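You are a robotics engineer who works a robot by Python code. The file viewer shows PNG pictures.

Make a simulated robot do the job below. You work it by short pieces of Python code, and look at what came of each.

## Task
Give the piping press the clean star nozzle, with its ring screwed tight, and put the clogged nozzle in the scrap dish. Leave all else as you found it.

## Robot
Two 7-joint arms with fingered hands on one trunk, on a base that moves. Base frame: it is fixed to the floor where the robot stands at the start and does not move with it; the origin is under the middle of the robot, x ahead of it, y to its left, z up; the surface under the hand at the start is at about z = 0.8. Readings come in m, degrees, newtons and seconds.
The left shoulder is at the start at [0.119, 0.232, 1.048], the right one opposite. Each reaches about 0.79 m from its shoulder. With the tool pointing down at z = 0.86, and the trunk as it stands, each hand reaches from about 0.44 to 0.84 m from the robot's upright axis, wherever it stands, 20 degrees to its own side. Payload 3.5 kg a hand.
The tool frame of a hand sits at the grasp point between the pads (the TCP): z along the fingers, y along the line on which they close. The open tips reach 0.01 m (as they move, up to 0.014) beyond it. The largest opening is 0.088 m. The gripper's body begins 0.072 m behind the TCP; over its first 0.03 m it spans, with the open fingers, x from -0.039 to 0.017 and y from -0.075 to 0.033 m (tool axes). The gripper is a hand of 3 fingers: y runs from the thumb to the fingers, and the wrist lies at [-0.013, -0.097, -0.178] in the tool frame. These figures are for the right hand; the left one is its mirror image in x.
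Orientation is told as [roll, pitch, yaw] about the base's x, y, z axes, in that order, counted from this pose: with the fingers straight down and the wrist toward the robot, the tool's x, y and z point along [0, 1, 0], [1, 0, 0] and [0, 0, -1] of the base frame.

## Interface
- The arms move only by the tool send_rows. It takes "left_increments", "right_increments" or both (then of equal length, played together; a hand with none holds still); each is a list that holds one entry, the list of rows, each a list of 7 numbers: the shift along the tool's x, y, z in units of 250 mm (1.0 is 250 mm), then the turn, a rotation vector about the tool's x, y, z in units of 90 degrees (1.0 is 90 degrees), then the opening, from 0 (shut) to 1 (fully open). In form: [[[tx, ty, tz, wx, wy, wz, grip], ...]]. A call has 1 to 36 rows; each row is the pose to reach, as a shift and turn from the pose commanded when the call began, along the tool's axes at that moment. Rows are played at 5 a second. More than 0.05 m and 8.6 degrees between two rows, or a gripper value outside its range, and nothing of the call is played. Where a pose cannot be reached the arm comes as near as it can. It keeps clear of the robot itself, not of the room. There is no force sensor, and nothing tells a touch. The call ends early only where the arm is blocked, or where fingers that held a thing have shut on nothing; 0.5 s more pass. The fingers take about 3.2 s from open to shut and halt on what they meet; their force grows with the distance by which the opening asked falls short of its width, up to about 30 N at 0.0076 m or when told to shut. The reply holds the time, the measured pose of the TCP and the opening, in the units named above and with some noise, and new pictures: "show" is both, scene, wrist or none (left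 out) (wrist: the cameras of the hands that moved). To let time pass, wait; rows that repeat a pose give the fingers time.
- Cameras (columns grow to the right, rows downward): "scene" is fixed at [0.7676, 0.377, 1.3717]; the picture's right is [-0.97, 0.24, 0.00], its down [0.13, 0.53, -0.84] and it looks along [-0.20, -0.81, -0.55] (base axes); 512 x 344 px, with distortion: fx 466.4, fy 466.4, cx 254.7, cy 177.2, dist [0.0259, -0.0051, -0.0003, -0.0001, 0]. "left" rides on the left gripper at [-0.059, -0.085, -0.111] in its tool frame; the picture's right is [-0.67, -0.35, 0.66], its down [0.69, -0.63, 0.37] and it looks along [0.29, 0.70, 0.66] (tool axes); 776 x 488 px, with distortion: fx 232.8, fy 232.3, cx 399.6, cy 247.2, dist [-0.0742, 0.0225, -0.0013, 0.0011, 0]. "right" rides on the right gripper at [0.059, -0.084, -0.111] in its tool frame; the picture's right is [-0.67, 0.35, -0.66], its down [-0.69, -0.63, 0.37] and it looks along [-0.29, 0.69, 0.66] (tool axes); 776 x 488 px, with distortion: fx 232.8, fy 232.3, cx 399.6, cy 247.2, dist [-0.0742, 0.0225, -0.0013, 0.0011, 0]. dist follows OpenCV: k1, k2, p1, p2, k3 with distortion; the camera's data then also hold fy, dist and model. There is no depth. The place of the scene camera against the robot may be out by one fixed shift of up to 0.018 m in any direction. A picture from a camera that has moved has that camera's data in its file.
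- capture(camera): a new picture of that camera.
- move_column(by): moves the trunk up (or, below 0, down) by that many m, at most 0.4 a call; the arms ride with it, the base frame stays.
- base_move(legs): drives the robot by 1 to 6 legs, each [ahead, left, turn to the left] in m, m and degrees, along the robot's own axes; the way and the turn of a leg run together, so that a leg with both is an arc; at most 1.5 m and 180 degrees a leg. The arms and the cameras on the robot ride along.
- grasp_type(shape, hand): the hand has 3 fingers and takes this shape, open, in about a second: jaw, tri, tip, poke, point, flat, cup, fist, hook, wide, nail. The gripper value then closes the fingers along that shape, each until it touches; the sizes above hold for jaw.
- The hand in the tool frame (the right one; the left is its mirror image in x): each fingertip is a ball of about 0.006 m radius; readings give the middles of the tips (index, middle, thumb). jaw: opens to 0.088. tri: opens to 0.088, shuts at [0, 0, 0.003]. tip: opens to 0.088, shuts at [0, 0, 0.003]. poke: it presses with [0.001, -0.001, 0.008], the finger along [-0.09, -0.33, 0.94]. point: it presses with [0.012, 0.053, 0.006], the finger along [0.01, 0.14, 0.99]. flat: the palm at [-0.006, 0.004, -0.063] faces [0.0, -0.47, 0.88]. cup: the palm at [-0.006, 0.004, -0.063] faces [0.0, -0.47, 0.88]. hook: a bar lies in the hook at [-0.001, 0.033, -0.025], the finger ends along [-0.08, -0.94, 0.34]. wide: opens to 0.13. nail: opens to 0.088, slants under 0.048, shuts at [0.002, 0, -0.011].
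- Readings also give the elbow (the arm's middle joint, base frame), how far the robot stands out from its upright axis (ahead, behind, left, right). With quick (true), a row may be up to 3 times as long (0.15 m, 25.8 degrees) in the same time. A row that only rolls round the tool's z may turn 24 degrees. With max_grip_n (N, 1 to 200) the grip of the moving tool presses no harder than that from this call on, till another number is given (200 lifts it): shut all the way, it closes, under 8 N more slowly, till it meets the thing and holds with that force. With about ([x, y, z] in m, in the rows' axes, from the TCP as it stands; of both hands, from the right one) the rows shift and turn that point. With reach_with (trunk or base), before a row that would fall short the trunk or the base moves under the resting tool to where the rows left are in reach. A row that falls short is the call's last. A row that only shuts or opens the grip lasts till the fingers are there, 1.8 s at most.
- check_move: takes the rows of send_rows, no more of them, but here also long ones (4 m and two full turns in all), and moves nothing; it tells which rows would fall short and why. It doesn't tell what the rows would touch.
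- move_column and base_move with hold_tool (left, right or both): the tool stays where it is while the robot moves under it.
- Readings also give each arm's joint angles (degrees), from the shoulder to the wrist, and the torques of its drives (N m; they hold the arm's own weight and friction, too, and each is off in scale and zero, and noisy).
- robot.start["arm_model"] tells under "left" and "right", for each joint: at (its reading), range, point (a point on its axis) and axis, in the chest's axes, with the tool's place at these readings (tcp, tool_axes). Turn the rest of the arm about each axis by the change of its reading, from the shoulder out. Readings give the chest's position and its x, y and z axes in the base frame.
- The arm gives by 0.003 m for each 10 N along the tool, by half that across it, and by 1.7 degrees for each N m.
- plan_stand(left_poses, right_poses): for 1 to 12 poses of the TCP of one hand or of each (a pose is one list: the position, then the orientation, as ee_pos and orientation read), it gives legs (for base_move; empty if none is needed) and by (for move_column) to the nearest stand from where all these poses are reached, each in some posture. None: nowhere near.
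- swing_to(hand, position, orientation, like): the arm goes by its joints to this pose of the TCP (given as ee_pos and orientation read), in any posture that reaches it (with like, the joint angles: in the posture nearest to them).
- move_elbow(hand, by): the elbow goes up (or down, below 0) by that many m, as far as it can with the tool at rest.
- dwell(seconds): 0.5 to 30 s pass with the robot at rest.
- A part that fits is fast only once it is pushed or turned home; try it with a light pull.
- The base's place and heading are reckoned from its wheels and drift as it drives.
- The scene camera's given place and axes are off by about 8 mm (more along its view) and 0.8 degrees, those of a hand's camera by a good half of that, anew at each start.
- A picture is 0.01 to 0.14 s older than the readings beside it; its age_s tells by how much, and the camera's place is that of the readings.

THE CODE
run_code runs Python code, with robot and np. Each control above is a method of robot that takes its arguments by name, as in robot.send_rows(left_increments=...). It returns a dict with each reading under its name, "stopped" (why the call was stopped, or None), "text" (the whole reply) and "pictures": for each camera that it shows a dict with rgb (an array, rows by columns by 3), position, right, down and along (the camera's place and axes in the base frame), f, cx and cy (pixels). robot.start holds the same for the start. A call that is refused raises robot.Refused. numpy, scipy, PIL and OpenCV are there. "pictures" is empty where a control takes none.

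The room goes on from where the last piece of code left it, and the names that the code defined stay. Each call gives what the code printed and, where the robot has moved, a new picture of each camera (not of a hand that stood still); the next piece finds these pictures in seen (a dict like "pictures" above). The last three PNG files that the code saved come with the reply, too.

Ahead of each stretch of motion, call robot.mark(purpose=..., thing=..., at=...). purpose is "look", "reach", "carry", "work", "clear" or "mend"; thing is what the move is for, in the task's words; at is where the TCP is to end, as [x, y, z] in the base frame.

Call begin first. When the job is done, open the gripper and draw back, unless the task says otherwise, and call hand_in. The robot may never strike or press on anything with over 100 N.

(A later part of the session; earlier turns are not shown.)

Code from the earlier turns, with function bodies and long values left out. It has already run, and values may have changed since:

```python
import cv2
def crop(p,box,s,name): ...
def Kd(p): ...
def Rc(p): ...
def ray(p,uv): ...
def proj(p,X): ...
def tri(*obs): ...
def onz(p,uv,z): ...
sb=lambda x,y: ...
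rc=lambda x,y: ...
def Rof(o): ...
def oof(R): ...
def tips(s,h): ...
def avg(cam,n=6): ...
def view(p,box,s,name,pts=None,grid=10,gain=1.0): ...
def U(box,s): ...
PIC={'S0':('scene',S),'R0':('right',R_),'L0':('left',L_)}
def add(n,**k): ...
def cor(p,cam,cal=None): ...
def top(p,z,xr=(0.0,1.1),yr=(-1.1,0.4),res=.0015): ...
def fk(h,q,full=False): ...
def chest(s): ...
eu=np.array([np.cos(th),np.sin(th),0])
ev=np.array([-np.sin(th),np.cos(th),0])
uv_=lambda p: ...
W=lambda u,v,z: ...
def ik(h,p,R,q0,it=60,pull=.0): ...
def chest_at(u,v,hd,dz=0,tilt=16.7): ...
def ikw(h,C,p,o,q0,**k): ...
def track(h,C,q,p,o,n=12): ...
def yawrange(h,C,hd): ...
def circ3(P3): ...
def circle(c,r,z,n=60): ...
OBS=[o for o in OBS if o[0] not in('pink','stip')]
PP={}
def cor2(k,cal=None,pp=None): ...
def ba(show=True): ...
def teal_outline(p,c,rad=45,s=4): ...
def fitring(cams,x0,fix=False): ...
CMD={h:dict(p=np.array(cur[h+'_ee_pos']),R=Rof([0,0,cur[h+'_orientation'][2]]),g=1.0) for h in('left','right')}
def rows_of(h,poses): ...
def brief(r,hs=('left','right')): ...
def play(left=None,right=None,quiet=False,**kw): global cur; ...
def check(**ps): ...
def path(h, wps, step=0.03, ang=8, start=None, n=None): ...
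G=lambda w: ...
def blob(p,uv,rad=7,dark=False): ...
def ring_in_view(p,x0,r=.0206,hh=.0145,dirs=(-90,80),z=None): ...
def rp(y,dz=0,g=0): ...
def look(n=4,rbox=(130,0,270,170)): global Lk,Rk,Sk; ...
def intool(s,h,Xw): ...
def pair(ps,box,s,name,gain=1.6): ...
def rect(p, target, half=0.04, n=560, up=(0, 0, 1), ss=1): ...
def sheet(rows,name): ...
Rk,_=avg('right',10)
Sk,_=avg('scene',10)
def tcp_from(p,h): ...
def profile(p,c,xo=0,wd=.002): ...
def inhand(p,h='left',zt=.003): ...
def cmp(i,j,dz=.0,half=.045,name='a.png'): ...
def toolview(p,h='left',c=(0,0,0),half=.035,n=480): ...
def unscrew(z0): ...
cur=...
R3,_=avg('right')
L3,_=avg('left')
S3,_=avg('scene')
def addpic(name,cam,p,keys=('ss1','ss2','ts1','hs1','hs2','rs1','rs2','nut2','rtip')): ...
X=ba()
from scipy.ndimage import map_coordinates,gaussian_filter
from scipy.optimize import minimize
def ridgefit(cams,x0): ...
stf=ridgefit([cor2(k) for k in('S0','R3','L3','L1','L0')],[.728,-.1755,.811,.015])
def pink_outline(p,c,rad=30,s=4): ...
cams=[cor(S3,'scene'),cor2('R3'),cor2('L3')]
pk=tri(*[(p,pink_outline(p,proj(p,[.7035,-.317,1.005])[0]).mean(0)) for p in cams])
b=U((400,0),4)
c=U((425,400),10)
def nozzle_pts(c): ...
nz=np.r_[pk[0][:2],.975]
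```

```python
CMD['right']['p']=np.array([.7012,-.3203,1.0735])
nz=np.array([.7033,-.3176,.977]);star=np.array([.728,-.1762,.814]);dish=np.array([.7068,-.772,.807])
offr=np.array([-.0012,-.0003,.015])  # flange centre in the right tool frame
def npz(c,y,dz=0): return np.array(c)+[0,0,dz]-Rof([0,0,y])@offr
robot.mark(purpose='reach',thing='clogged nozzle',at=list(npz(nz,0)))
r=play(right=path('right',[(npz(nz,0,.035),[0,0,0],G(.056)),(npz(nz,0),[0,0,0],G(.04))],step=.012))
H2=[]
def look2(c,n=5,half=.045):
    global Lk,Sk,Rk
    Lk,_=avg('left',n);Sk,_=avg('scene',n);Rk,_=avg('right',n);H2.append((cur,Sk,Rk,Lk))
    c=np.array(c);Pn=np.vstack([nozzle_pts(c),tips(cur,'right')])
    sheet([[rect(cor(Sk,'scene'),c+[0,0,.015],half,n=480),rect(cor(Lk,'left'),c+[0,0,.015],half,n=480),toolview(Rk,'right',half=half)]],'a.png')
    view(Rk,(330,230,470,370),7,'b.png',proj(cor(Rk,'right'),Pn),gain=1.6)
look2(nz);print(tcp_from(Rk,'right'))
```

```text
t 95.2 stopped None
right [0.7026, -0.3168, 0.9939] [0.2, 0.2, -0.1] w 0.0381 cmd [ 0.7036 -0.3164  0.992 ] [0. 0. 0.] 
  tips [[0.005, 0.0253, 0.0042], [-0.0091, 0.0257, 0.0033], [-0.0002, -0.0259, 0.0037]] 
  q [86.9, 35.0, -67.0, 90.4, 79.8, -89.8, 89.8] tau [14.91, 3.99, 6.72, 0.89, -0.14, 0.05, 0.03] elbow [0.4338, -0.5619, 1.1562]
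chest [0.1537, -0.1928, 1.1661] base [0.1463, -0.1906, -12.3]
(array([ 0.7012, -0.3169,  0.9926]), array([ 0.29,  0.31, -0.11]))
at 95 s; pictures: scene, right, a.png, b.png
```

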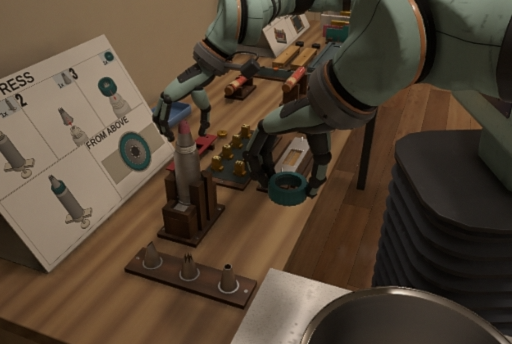

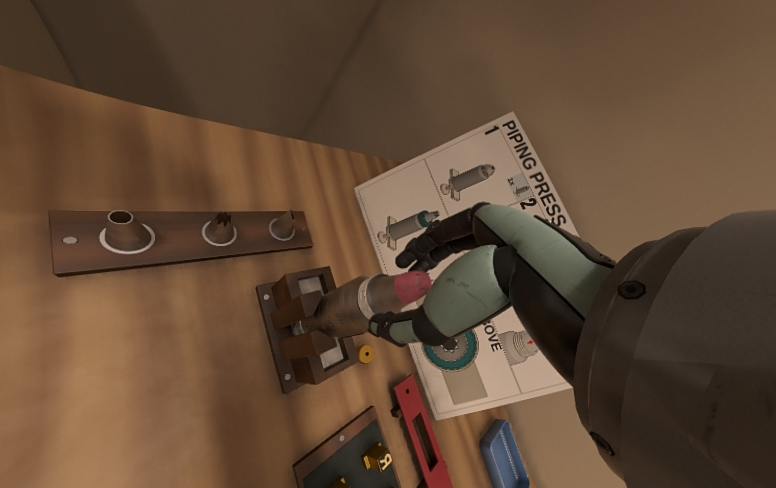

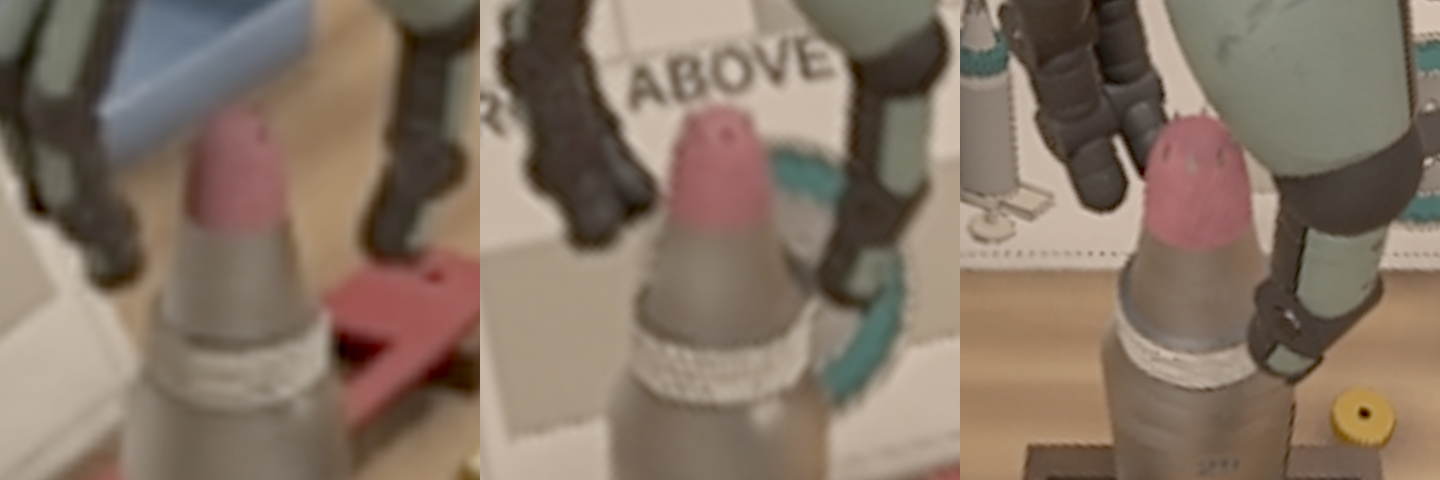

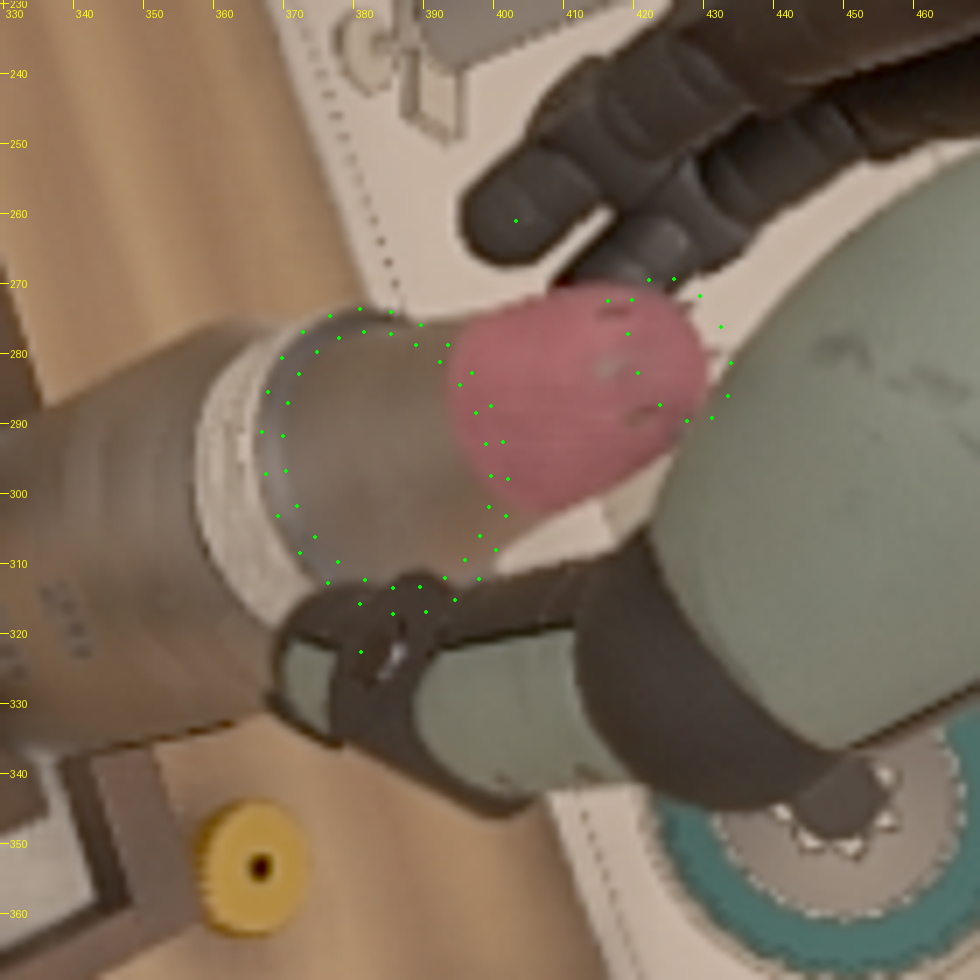

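```python
CMD['right']['p']=CMD['right']['p']+[-.0018,-.0004,.001]
g=npz(nz,0)
r=play(right=[(g,Rof([0,0,0]),G(.033)),(g,Rof([0,0,0]),0)],max_grip_n=6)
look2(nz);print(tcp_from(Rk,'right'),cur['left_width'])
```

```text
t 97.1 stopped None
right [0.7052, -0.3163, 0.9928] [0.2, 0.2, -0.1] w 0.017 cmd [ 0.7036 -0.3164  0.992 ] [0. 0. 0.] 
  tips [[0.0064, 0.0112, 0.0028], [-0.0088, 0.0138, 0.0025], [-0.0001, -0.0153, 0.0015]] 
  q [86.9, 34.7, -67.0, 89.8, 79.6, -89.5, 89.4] tau [14.4, 4.18, 6.61, 0.95, -0.17, -0.02, 0.09] elbow [0.437, -0.5591, 1.1574]
chest [0.1538, -0.1927, 1.1661] base [0.1463, -0.1906, -12.3]
(array([ 0.704 , -0.3164,  0.9926]), array([ 0.21,  0.19, -0.11])) 0.0371
at 97 s; pictures: scene, right, a.png, b.png
```

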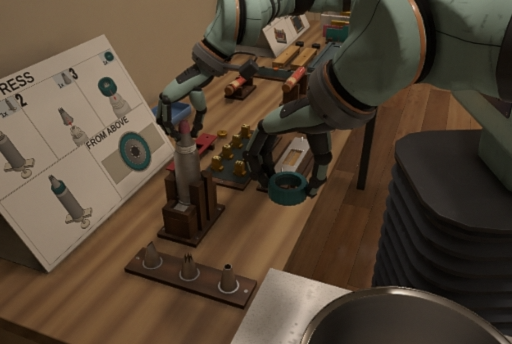

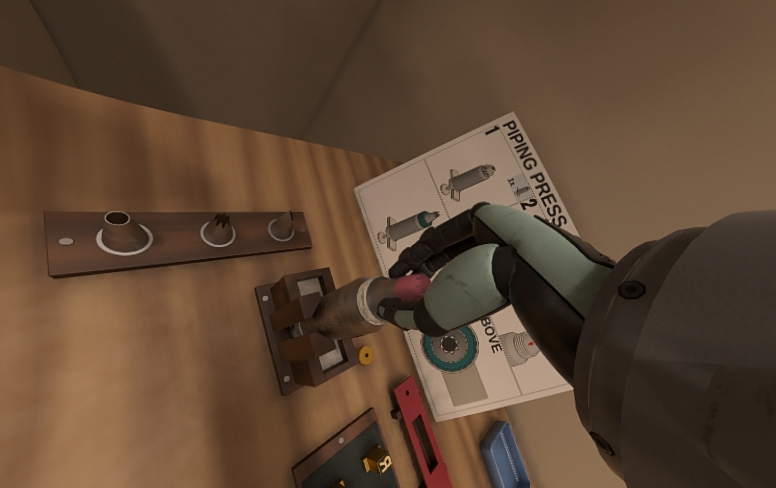

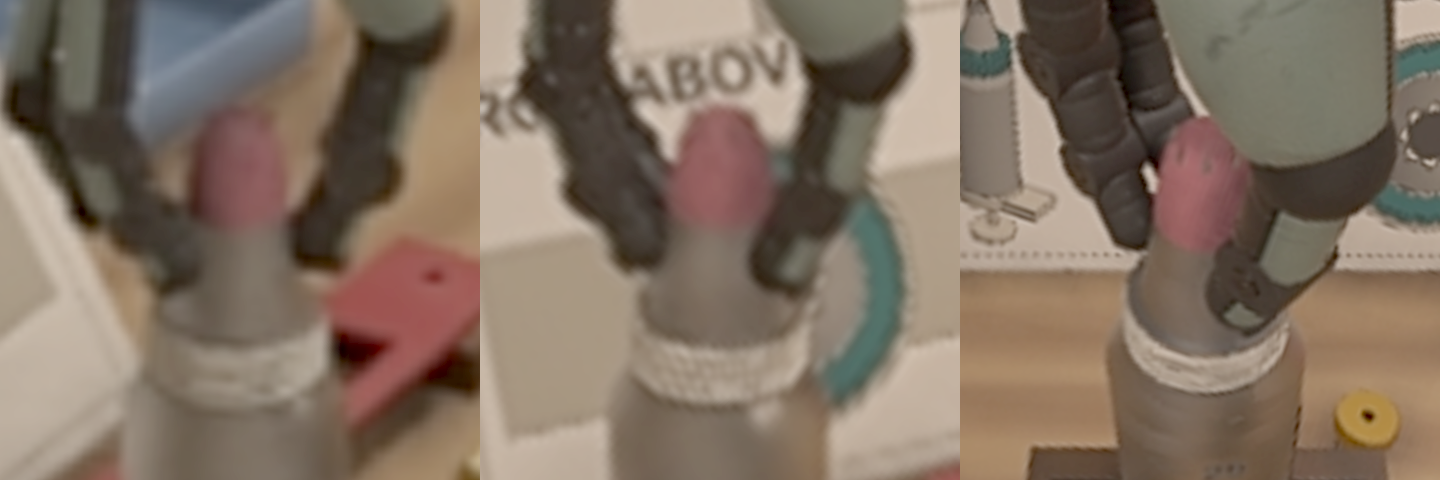

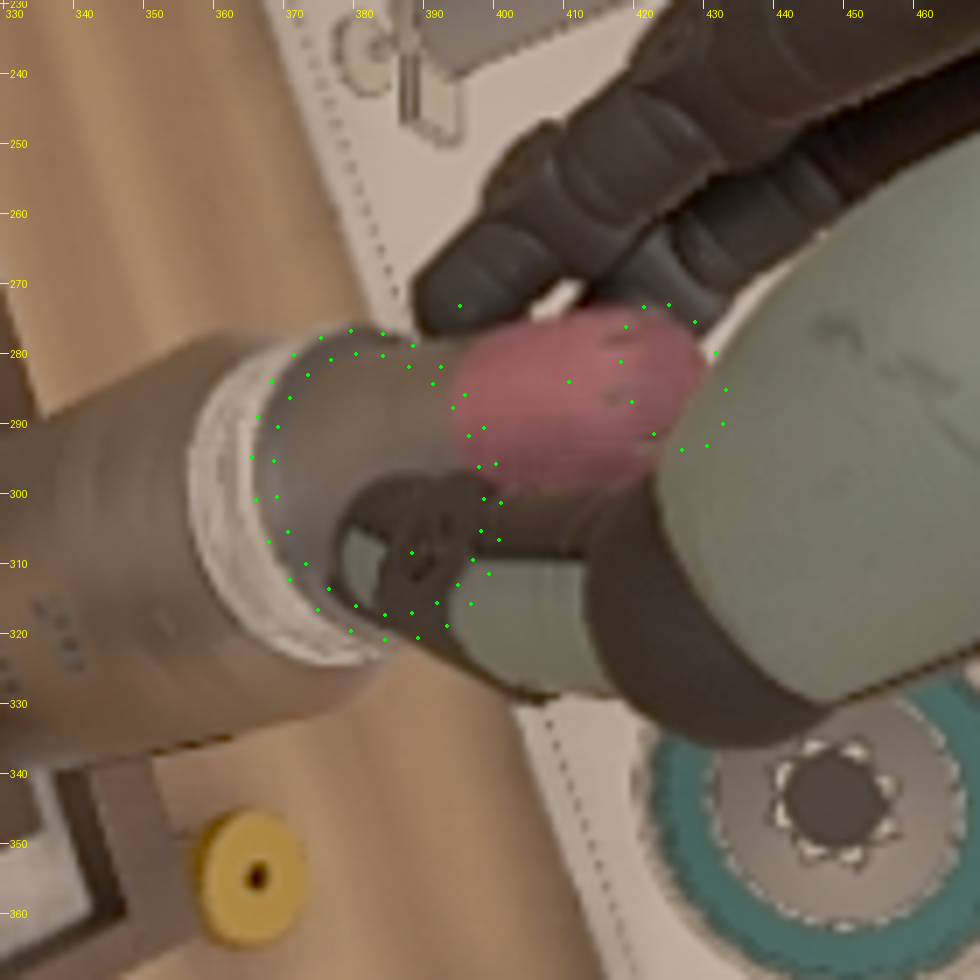

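```python
robot.mark(purpose='carry',thing='clogged nozzle',at=list(npz(dish,-36,.001)))
r=play(right=[(npz(nz,0,d),Rof([0,0,0]),0) for d in(.003,.007)])
look2(nz)
dp=path('right',[(npz(nz,0,.03),[0,0,0],0),(npz(nz,0,.04)+[-.004,-.02,0],[0,0,-2],0),([.665,-.60,.97],[0,0,-26],0),(npz(dish,-36,.065),[0,0,-36],0),(npz(dish,-36,.02),[0,0,-36],0)],step=.028)
for p,R,g in dp:print(uv_(p))
check(right=dp+[(npz(dish,-36,-.002),Rof([0,0,-36]),0)])
print(uv_(tri((cor2('R1'),(441,158)),(cor2('S0'),(104,34)))[0]),uv_(tri((cor2('R1'),(318,234)),(cor2('R3'),(403,412)))[0]))
```

```text
t 97.8 stopped None
right [0.7032, -0.3154, 0.9983] [0.1, 0.2, -0.1] w 0.0158 cmd [ 0.7036 -0.3164  0.999 ] [0. 0. 0.] 
  tips [[0.0046, 0.0119, 0.0028], [-0.0103, 0.0147, 0.0023], [-0.0001, -0.0153, 0.0015]] 
  q [87.5, 34.9, -66.7, 89.9, 80.5, -90.2, 89.6] tau [14.94, 3.97, 6.79, 0.79, -0.15, 0.07, 0.09] elbow [0.4357, -0.5642, 1.1621]
chest [0.1537, -0.1927, 1.1661] base [0.1463, -0.1906, -12.3]
[0.756 0.156 1.022]
[0.763 0.139 1.032]
[0.773 0.118 1.031]
[0.784 0.096 1.028]
[0.795 0.073 1.024]
[0.807 0.049 1.019]
[0.82  0.024 1.012]
[ 8.330e-01 -1.000e-03  1.005e+00]
[ 0.846 -0.026  0.996]
[ 0.86  -0.049  0.988]
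[ 0.874 -0.072  0.98 ]
[ 0.888 -0.093  0.971]
[ 0.905 -0.114  0.963]
[ 0.928 -0.136  0.954]
[ 0.953 -0.157  0.945]
[ 0.977 -0.176  0.934]
[ 0.999 -0.192  0.922]
[ 1.016 -0.204  0.909]
[ 1.025 -0.21   0.893]
[ 1.025 -0.21   0.872]
[ 1.025 -0.21   0.842]
every row is in reach
right fingertips at the last pose, as now bent (base frame): [[0.722, -0.774, 0.817], [0.714, -0.787, 0.817], [0.696, -0.762, 0.818]]
[ 1.058 -0.056  1.069] [ 0.914 -0.058  0.81 ]
at 98 s; pictures: scene, right, a.png, b.png
```

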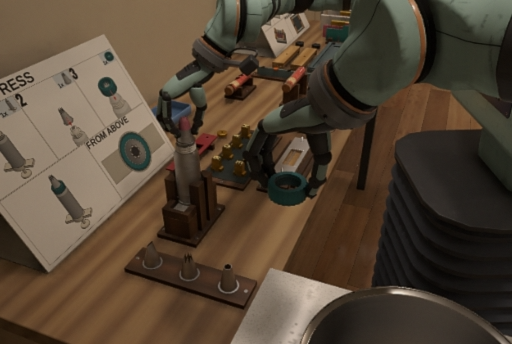

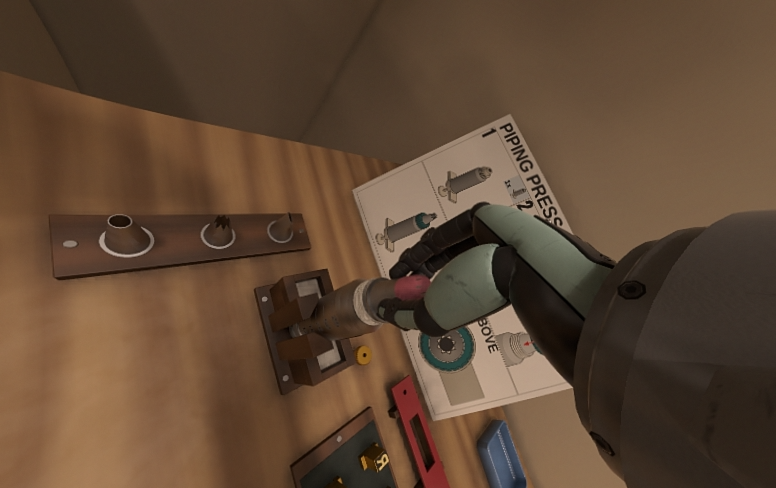

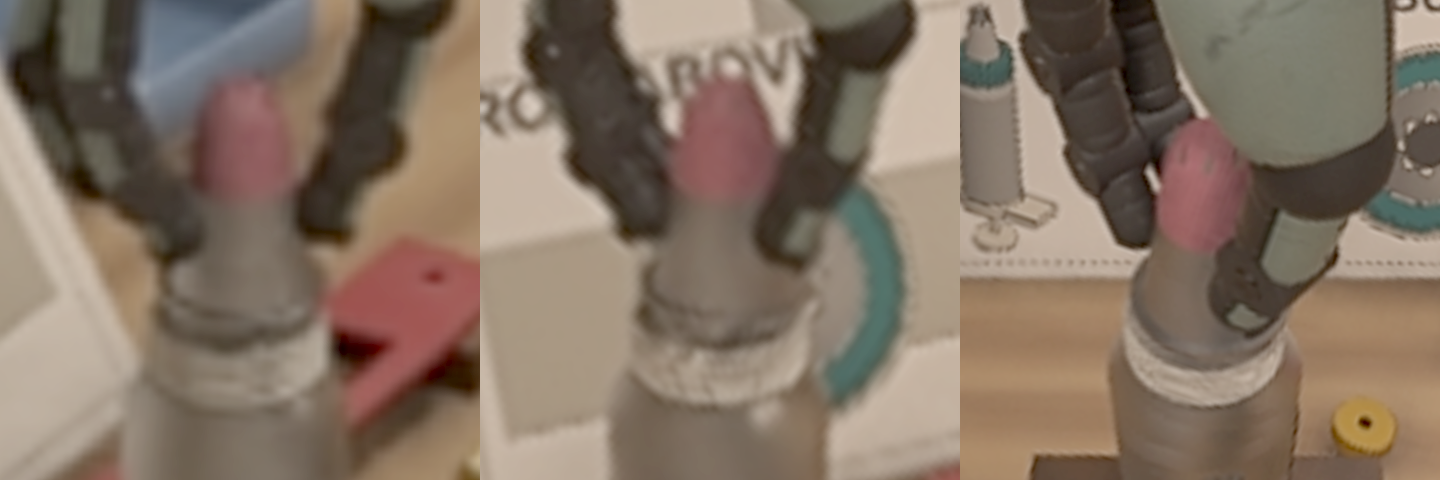

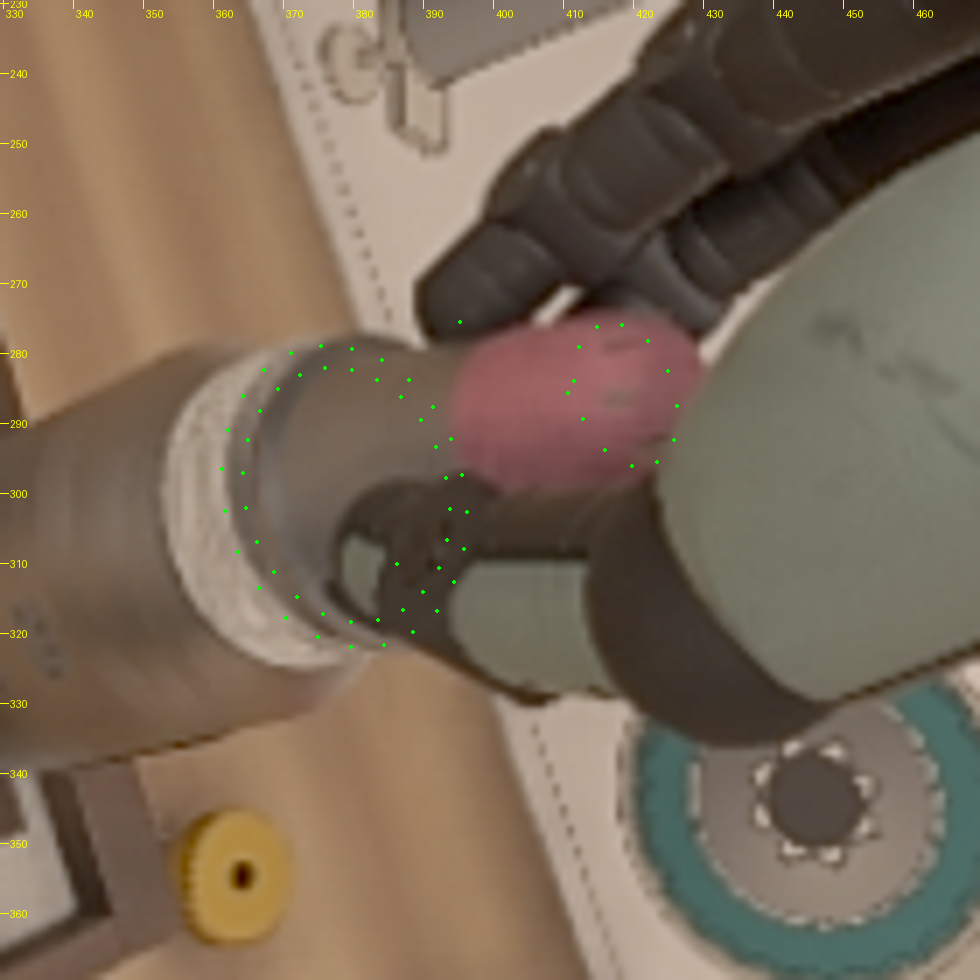

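```python
r=play(right=[(npz(nz,0,.017),Rof([0,0,0]),0)]+dp)
look2(dish+[0,0,.02],half=.08)
dc=[dish+a*eu+b*ev+[0,0,.023] for a in(-.036,0,.036) for b in(-.059,0,.059) if a or b]
view(Rk,(280,200,500,400),5,'b.png',proj(cor(Rk,'right'),np.vstack([dc,circle(dish,.016,.807,16)])),gain=1.6)
sheet([[rect(cor(Sk,'scene'),nz,.04,n=640),rect(cor(Lk,'left'),nz,.04,n=640)]],'c.png')
```

```text
t 103.3 stopped None
right [0.7086, -0.7697, 0.8434] [-0.3, -0.2, -35.8] w 0.0157 cmd [ 0.7077 -0.7712  0.842 ] [  0.   0. -36.] 
  tips [[0.0049, 0.0117, 0.0038], [-0.0087, 0.0141, 0.0033], [-0.0001, -0.0153, 0.0015]] 
  q [65.2, 52.5, -62.8, 45.8, 73.4, -52.3, 54.9] tau [14.22, 7.89, 4.91, 0.93, -0.01, 0.19, 0.12] elbow [0.3502, -0.6577, 1.0916]
chest [0.1524, -0.1943, 1.167] base [0.1463, -0.1906, -12.3]
at 103 s; pictures: scene, right, a.png, b.png, c.png
```

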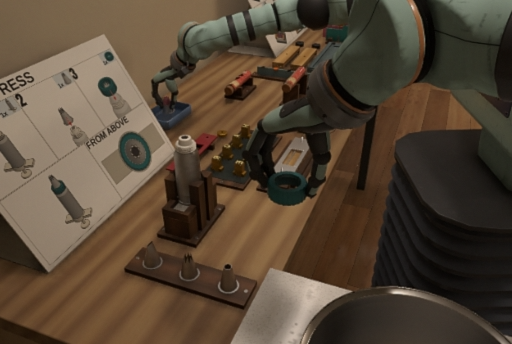

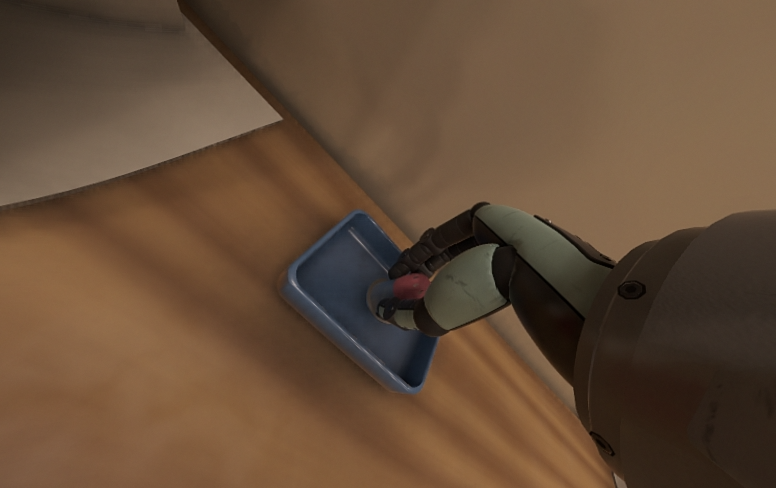

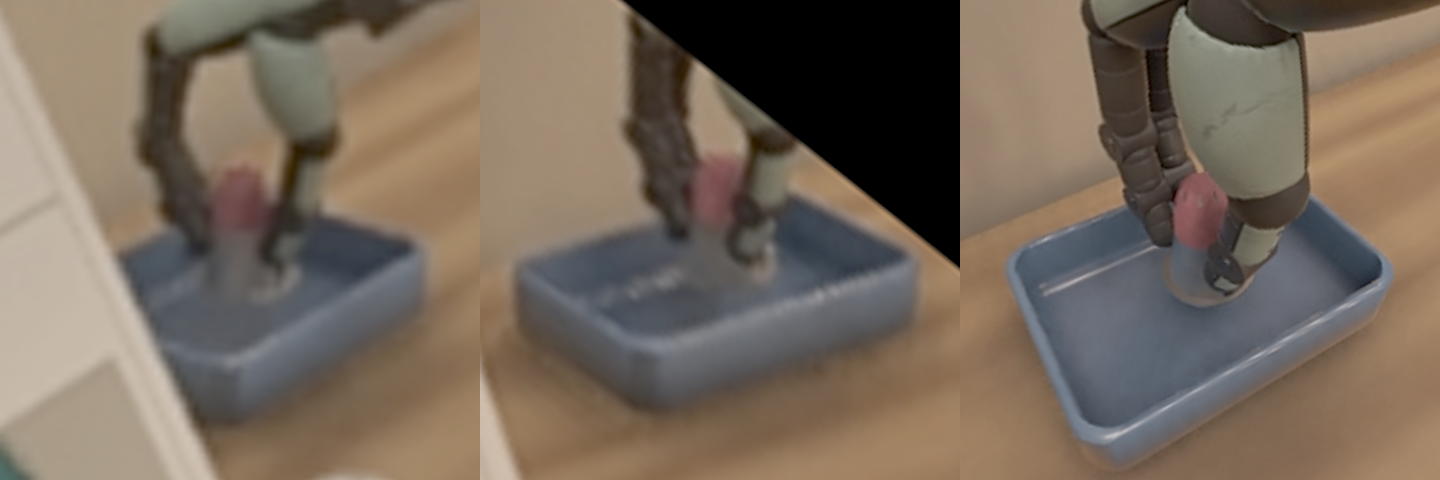

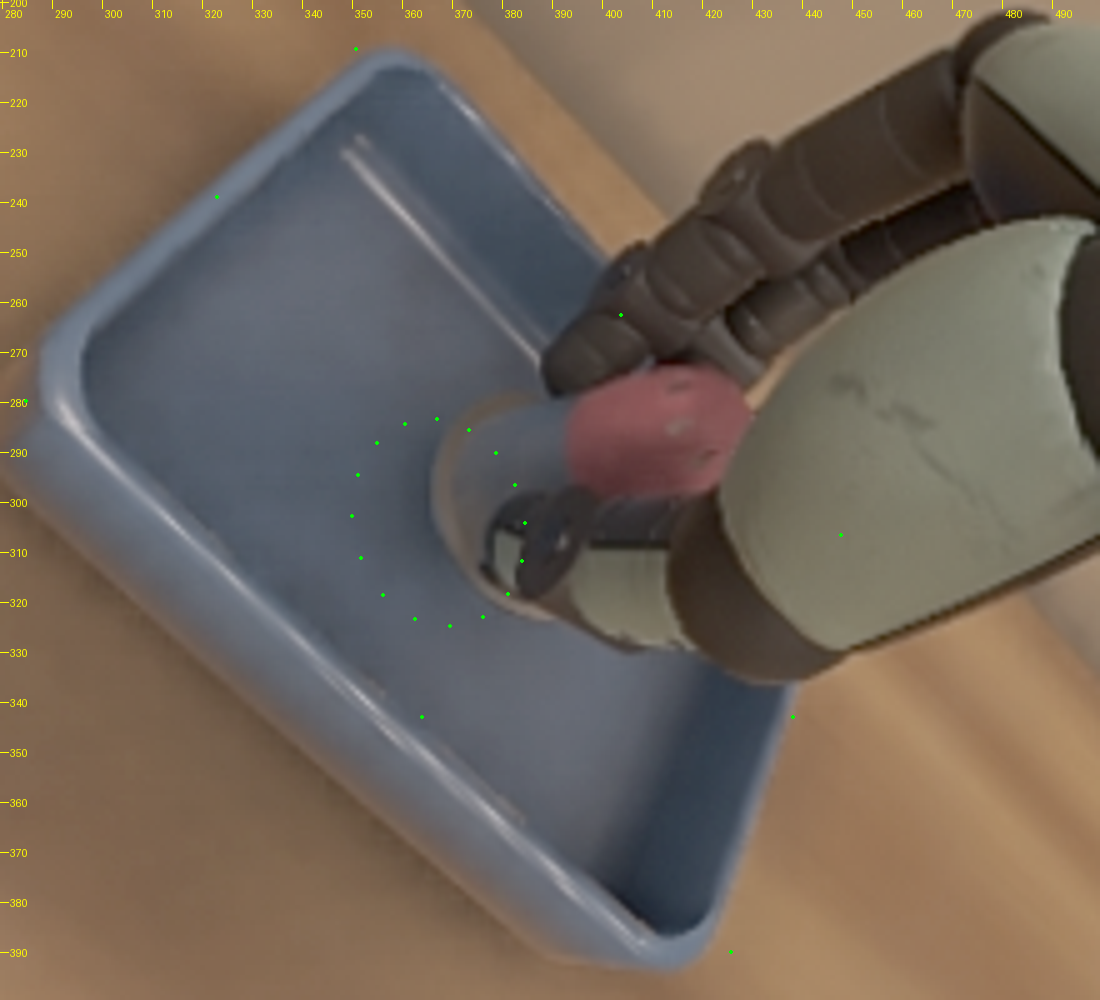

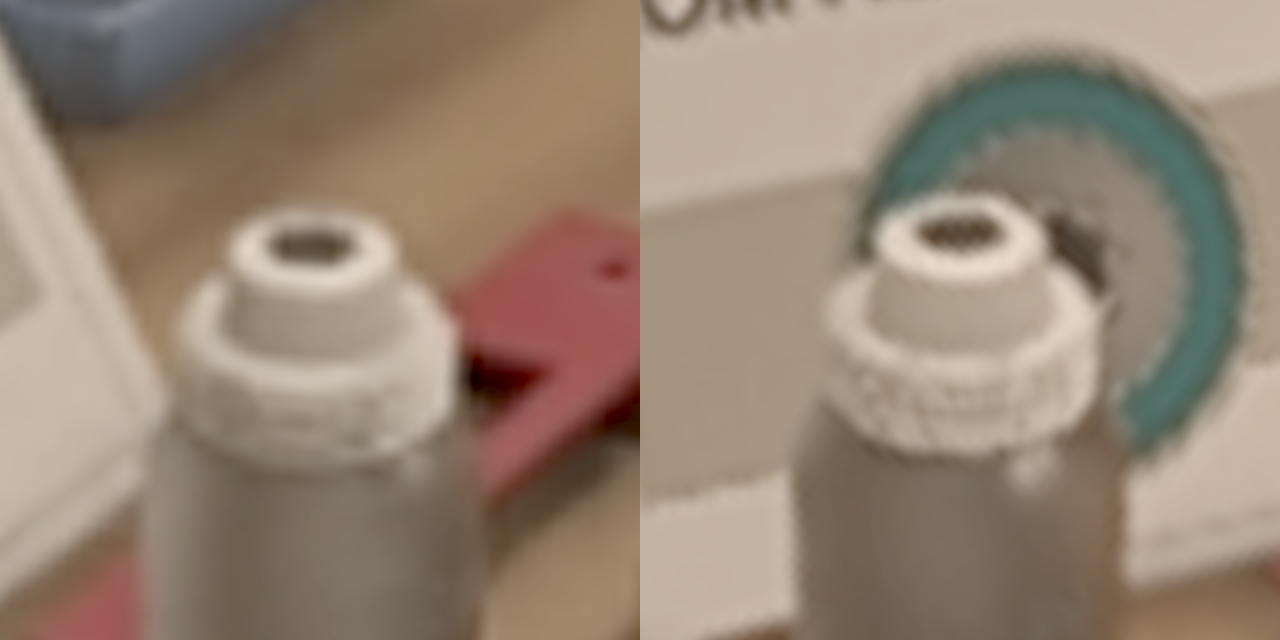

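```python
Rd=Rof([0,0,-36]);pd=npz(dish,-36,.0005)
r=play(right=[(pd+[0,0,d],Rd,0) for d in(.011,.005,.002,0)])
robot.mark(purpose='clear',thing='clogged nozzle',at=list(pd+[0,0,.05]))
r=play(right=[(pd,Rd,G(.032)),(pd+[0,0,.008],Rd,G(.032)),(pd+[0,0,.026],Rd,G(.034)),(pd+[0,0,.05],Rd,G(.038))])
look2(dish,half=.08)
sp=path('right',[(W(.86,-.13,.99),[0,0,-26],G(.042)),(W(.70,.10,1.04),[0,0,0],G(.042)),(npz(star,8,.14)+[-.005,-.01,0],[0,0,8],G(.042)),(npz(star,8,.05),[0,0,8],G(.042))],step=.035)
C=chest(cur);q=np.array(cur['right_joint angles'])
for p,R,g in sp:
    q,e=ikw('right',C,p,oof(R),q,pull=.1);J=fk('right',q)[2]@C[1].T+C[0];print(uv_(p),oof(R).round()[2],q.round(),round(e,4),uv_(J[3]),uv_(J[5]))
check(right=sp+[(npz(star,8),Rof([0,0,8]),.4)])
```

```text
t 104.6 stopped None
right [0.7088, -0.7713, 0.8245] [-0.3, -0.2, -35.8] w 0.0157 cmd [ 0.7077 -0.7712  0.8225] [  0.   0. -36.] 
  tips [[0.0049, 0.0117, 0.0038], [-0.0087, 0.0141, 0.0033], [-0.0001, -0.0153, 0.0015]] 
  q [64.4, 49.9, -62.7, 41.6, 72.7, -49.3, 52.5] tau [14.61, 7.14, 4.39, 0.94, -0.06, 0.23, 0.11] elbow [0.3531, -0.6496, 1.085]
chest [0.1522, -0.1941, 1.167] base [0.1463, -0.1906, -12.3]
t 106.9 stopped None
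right [0.7083, -0.771, 0.8721] [-0.3, -0.3, -35.8] w 0.0376 cmd [ 0.7077 -0.7712  0.8725] [  0.   0. -36.] 
  tips [[0.0051, 0.0252, 0.0027], [-0.0097, 0.0247, 0.0026], [-0.0001, -0.0248, 0.0034]] 
  q [66.2, 55.6, -61.1, 50.5, 74.4, -57.0, 56.9] tau [14.62, 7.01, 5.23, 0.65, -0.01, 0.24, 0.07] elbow [0.3425, -0.6684, 1.1068]
chest [0.152, -0.1942, 1.167] base [0.1463, -0.1906, -12.3]
[ 0.996 -0.204  0.896] -35.0 [ 65.  62. -61.  64.  74. -62.  65.] 0.0 [ 0.661 -0.37   1.122] [ 0.9   -0.218  1.074]
[ 0.967 -0.196  0.918] -34.0 [ 64.  67. -60.  76.  75. -67.  72.] 0.0 [ 0.652 -0.394  1.136] [ 0.871 -0.212  1.096]
[ 0.939 -0.186  0.939] -32.0 [ 64.  71. -60.  86.  76. -72.  78.] 0.0 [ 0.645 -0.41   1.15 ] [ 0.843 -0.205  1.117]
[ 0.912 -0.174  0.957] -31.0 [ 65.  74. -59.  94.  77. -76.  82.] 0.0 [ 0.64  -0.42   1.161] [ 0.817 -0.195  1.135]
[ 0.888 -0.159  0.973] -29.0 [ 66.  76. -59. 101.  79. -79.  86.] 0.0 [ 0.638 -0.424  1.17 ] [ 0.793 -0.183  1.151]
[ 0.867 -0.139  0.986] -27.0 [ 68.  76. -59. 105.  81. -83.  89.] 0.0 [ 0.64  -0.421  1.175] [ 0.774 -0.167  1.164]
[ 0.85  -0.116  0.995] -25.0 [ 71.  74. -59. 108.  82. -86.  92.] 0.0 [ 0.645 -0.412  1.178] [ 0.757 -0.147  1.173]
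[ 0.832 -0.09   1.004] -22.0 [ 73.  72. -60. 110.  83. -89.  95.] 0.0 [ 0.652 -0.399  1.18 ] [ 0.741 -0.126  1.182]
[ 0.812 -0.063  1.013] -19.0 [ 76.  69. -61. 112.  85. -92.  97.] 0.0 [ 0.66  -0.384  1.182] [ 0.723 -0.104  1.191]
[ 0.792 -0.034  1.02 ] -15.0 [ 79.  66. -62. 114.  86. -94.  98.] 0.0 [ 0.667 -0.365  1.184] [ 0.706 -0.08   1.198]
[ 0.771 -0.005  1.027] -11.0 [ 81.  62. -63. 114.  87. -96. 100.] 0.0 [ 0.674 -0.343  1.187] [ 0.688 -0.056  1.205]
[0.751 0.024 1.033] -8.0 [ 84.  58. -64. 114.  88. -97. 101.] 0.0 [ 0.68  -0.319  1.19 ] [ 0.671 -0.032  1.211]
[0.732 0.053 1.037] -5.0 [ 87.  54. -65. 113.  89. -98. 101.] 0.0 [ 0.684 -0.293  1.193] [ 0.655 -0.008  1.215]
[0.713 0.08  1.039] -2.0 [ 89.  49. -66. 112.  89. -98. 102.] 0.0 [ 0.686 -0.268  1.196] [0.64  0.015 1.217]
[0.697 0.105 1.04 ] 0.0 [ 91.  45. -67. 110.  89. -98. 103.] 0.0 [ 0.685 -0.243  1.198] [0.626 0.038 1.218]
[0.688 0.138 1.035] 2.0 [ 93.  39. -68. 105.  88. -97. 101.] 0.0 [ 0.682 -0.212  1.195] [0.619 0.068 1.213]
[0.686 0.177 1.026] 4.0 [ 93.  32. -69.  97.  85. -94.  97.] 0.0 [ 0.675 -0.177  1.186] [0.62  0.104 1.203]
[0.688 0.216 1.011] 6.0 [ 93.  25. -69.  86.  82. -91.  92.] 0.0 [ 0.663 -0.143  1.175] [0.625 0.142 1.189]
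[0.692 0.249 0.994] 7.0 [ 93.  18. -69.  76.  79. -86.  86.] 0.0 [ 0.648 -0.113  1.163] [0.63  0.174 1.172]
[0.694 0.271 0.975] 8.0 [ 92.  13. -70.  68.  76. -82.  81.] 0.0 [ 0.635 -0.093  1.152] [0.633 0.194 1.153]
[0.694 0.278 0.953] 8.0 [ 91.  11. -71.  65.  74. -79.  80.] 0.0 [ 0.628 -0.085  1.139] [0.633 0.202 1.13 ]
[0.693 0.283 0.919] 8.0 [ 88.   8. -73.  61.  70. -75.  79.] 0.0 [ 0.62  -0.079  1.121] [0.632 0.207 1.097]
[0.693 0.285 0.879] 8.0 [ 85.   5. -74.  57.  65. -70.  77.] 0.0 [ 0.61  -0.074  1.101] [0.631 0.209 1.057]
every row is in reach
right fingertips at the last pose, as now bent (base frame): [[0.753, -0.166, 0.826], [0.755, -0.18, 0.826], [0.704, -0.178, 0.826]]
at 107 s; pictures: scene, right, a.png, b.png
```

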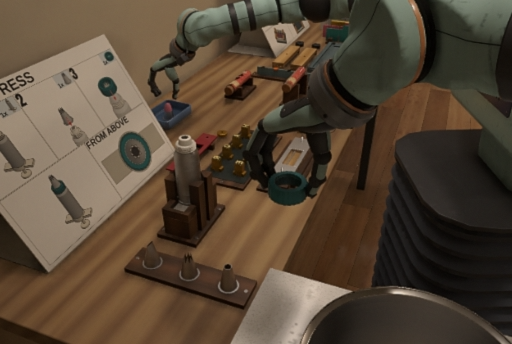

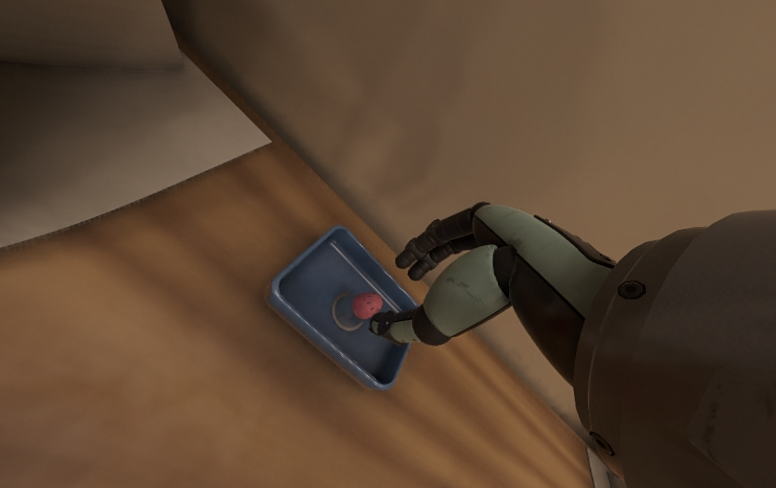

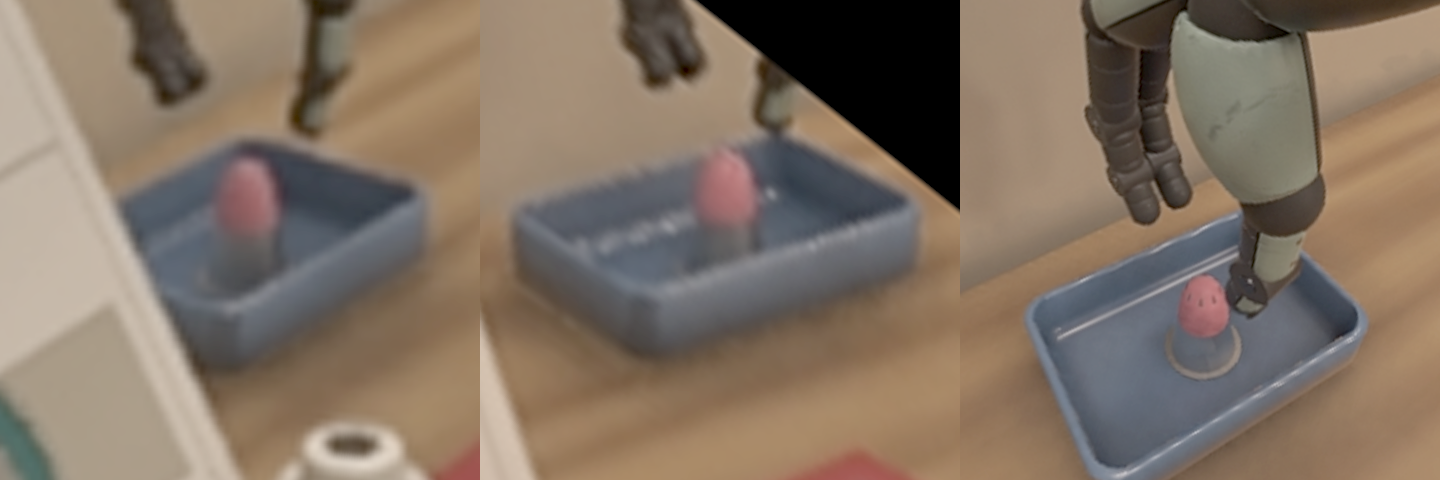

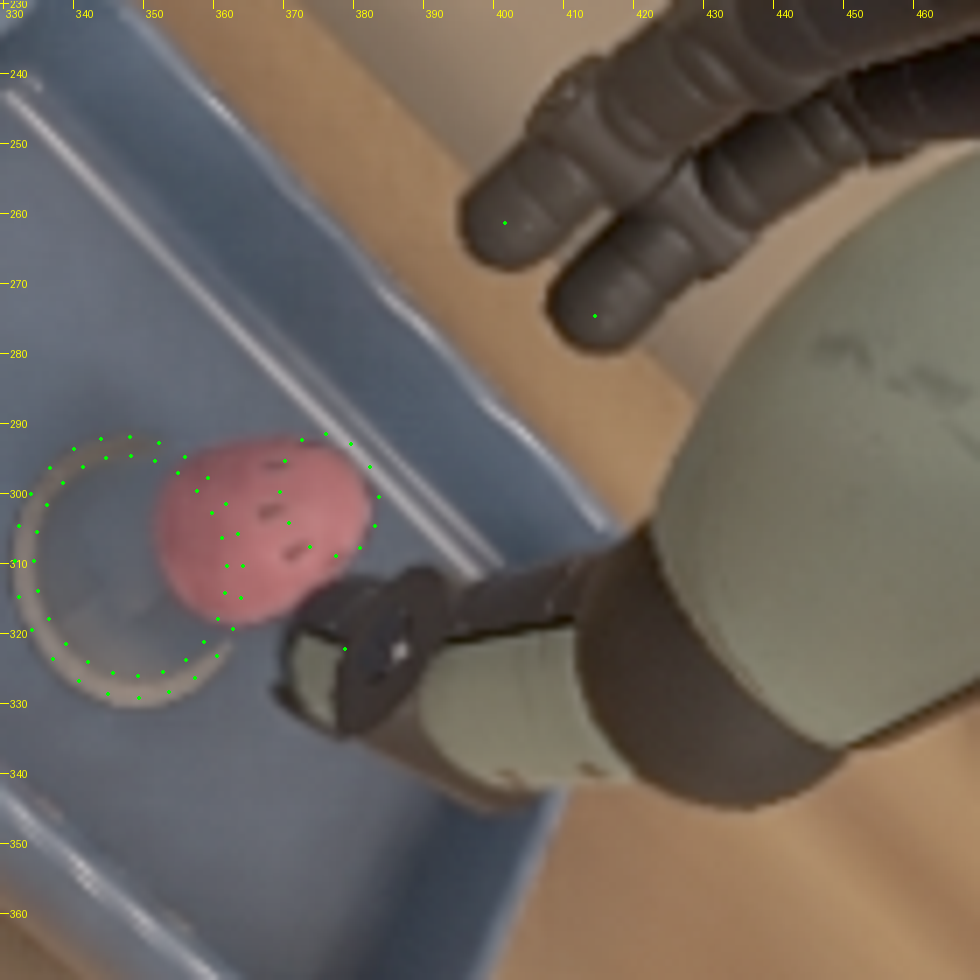

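```python
robot.mark(purpose='reach',thing='clean star nozzle',at=list(npz(star,8)))
r=play(right=sp)
look2(star,half=.06);print(tcp_from(Rk,'right'))
def ridge2(p,c,r=.0152,span=(-115,115),z=None):
    g=gaussian_filter(p['rgb'][...,2].astype(float),.6);d=np.array(p['position'])[:2]-c[:2];t=np.arctan2(d[1],d[0])+np.radians(np.linspace(*span,50))
    def f(x):
        v=[map_coordinates(g,proj(p,np.c_[x[0]+rr*np.cos(t),x[1]+rr*np.sin(t),np.full(50,c[2])])[:,::-1].T,order=1).mean() for rr in(r-.0008,r,r+.0008,r+.003,r-.003)];return -(v[0]+v[1]+v[2])/3+(v[3]+v[4])/2
    return minimize(f,c[:2],method='Nelder-Mead',options=dict(initial_simplex=np.array([c[:2]]+[c[:2]+.001*e for e in np.eye(2)]),xatol=1e-5)).x.round(4)
f=ridge2(cor(Rk,'right'),star);print(f,np.r_[f,star[2]]-tcp_from(Rk,'right')[0],star-CMD['right']['p'])
```

```text
t 112.7 stopped None
right [0.7295, -0.173, 0.8788] [-0.3, -0.1, 8.0] w 0.0414 cmd [ 0.7281 -0.175   0.879 ] [0. 0. 8.] 
  tips [[0.0048, 0.0254, 0.0029], [-0.0086, 0.0262, 0.0025], [0.0002, -0.0273, 0.0035]] 
  q [84.0, 5.6, -72.6, 58.4, 64.0, -72.0, 77.8] tau [14.24, 2.65, 5.43, 1.67, -0.11, 0.12, 0.07] elbow [0.4514, -0.4201, 1.0984]
chest [0.153, -0.192, 1.1665] base [0.1463, -0.1906, -12.3]
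(array([ 0.7301, -0.175 ,  0.8796]), array([-0.2 ,  0.13,  7.87]))
[ 0.7284 -0.176 ] [-0.0017 -0.001  -0.0656] [-0.00013007 -0.00123007 -0.065     ]
at 113 s; pictures: scene, right, a.png, b.png
```

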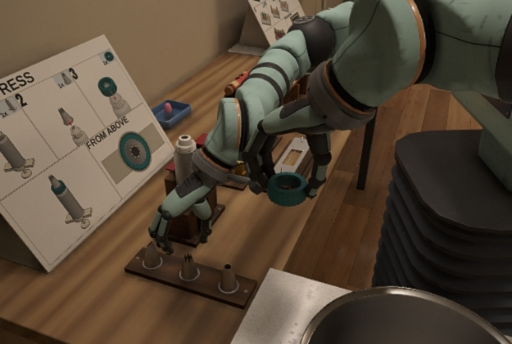

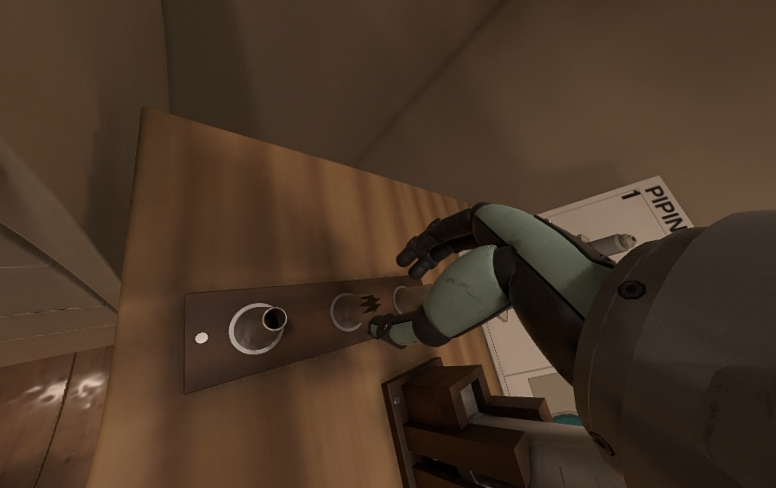

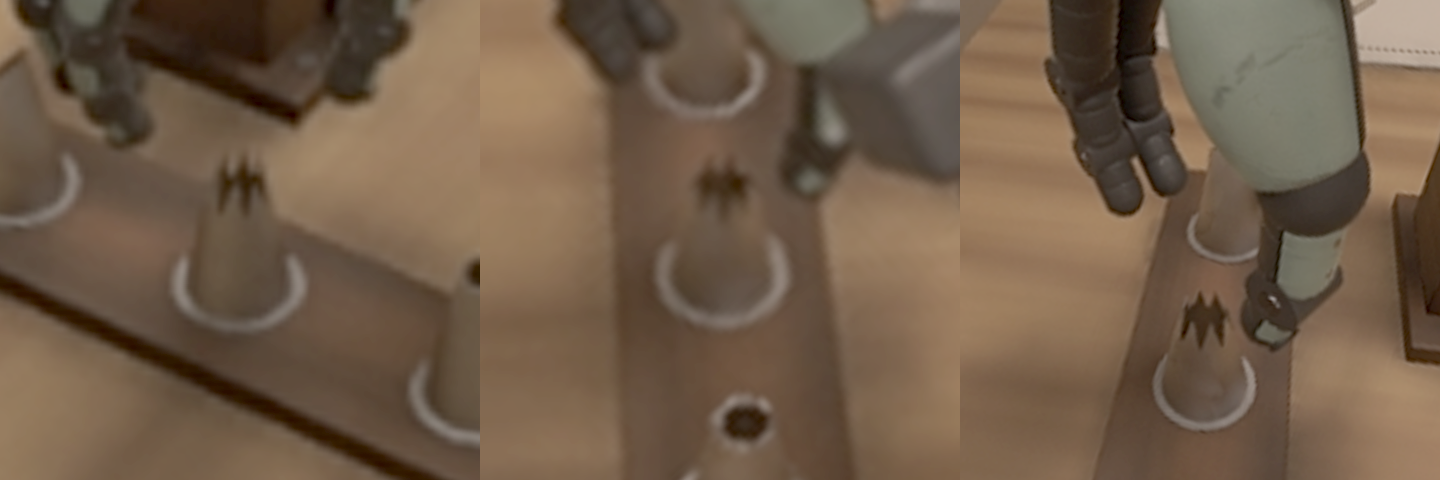

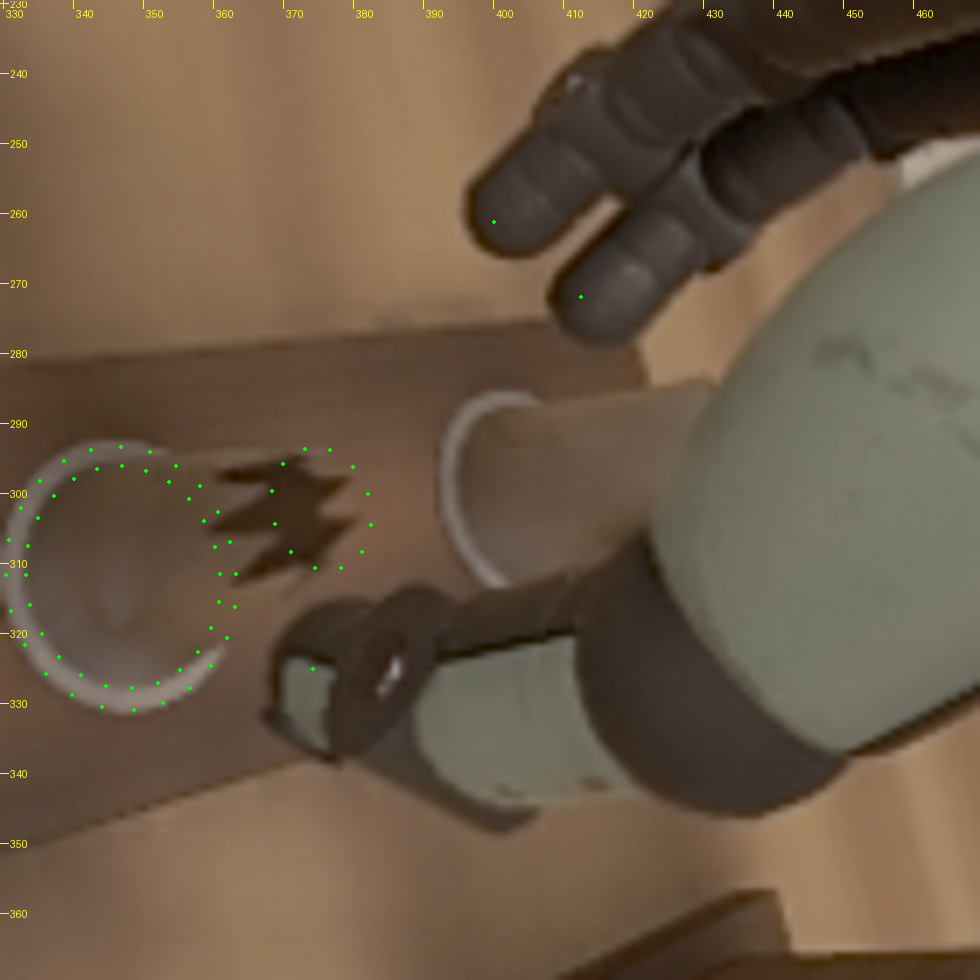

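```python
CMD['right']['p']=CMD['right']['p']+[.0013,0,.0005]
R8=Rof([0,0,8]);g=npz(star,8,-.0005)
r=play(right=[(g+[0,0,d],R8,G(w)) for d,w in((.036,.041),(.022,.039),(.011,.037),(.004,.035),(0,.034))]+[(g,R8,0)],max_grip_n=6)
look2(star);print(tcp_from(Rk,'right'))
```

```text
t 115.6 stopped None
right [0.728, -0.1752, 0.8297] [-0.3, 0.0, 7.9] w 0.0171 cmd [ 0.7281 -0.175   0.8285] [0. 0. 8.] 
  tips [[0.0048, 0.0113, 0.0023], [-0.0086, 0.0126, 0.0024], [-0.0004, -0.0169, 0.0017]] 
  q [81.0, 2.4, -76.9, 52.1, 59.8, -64.2, 76.5] tau [13.99, 1.6, 5.05, 1.57, -0.12, 0.13, 0.11] elbow [0.4437, -0.4116, 1.0781]
chest [0.1531, -0.1919, 1.1662] base [0.1463, -0.1906, -12.3]
(array([ 0.7287, -0.1744,  0.829 ]), array([-0.27,  0.01,  7.89]))
at 116 s; pictures: scene, right, a.png, b.png
```

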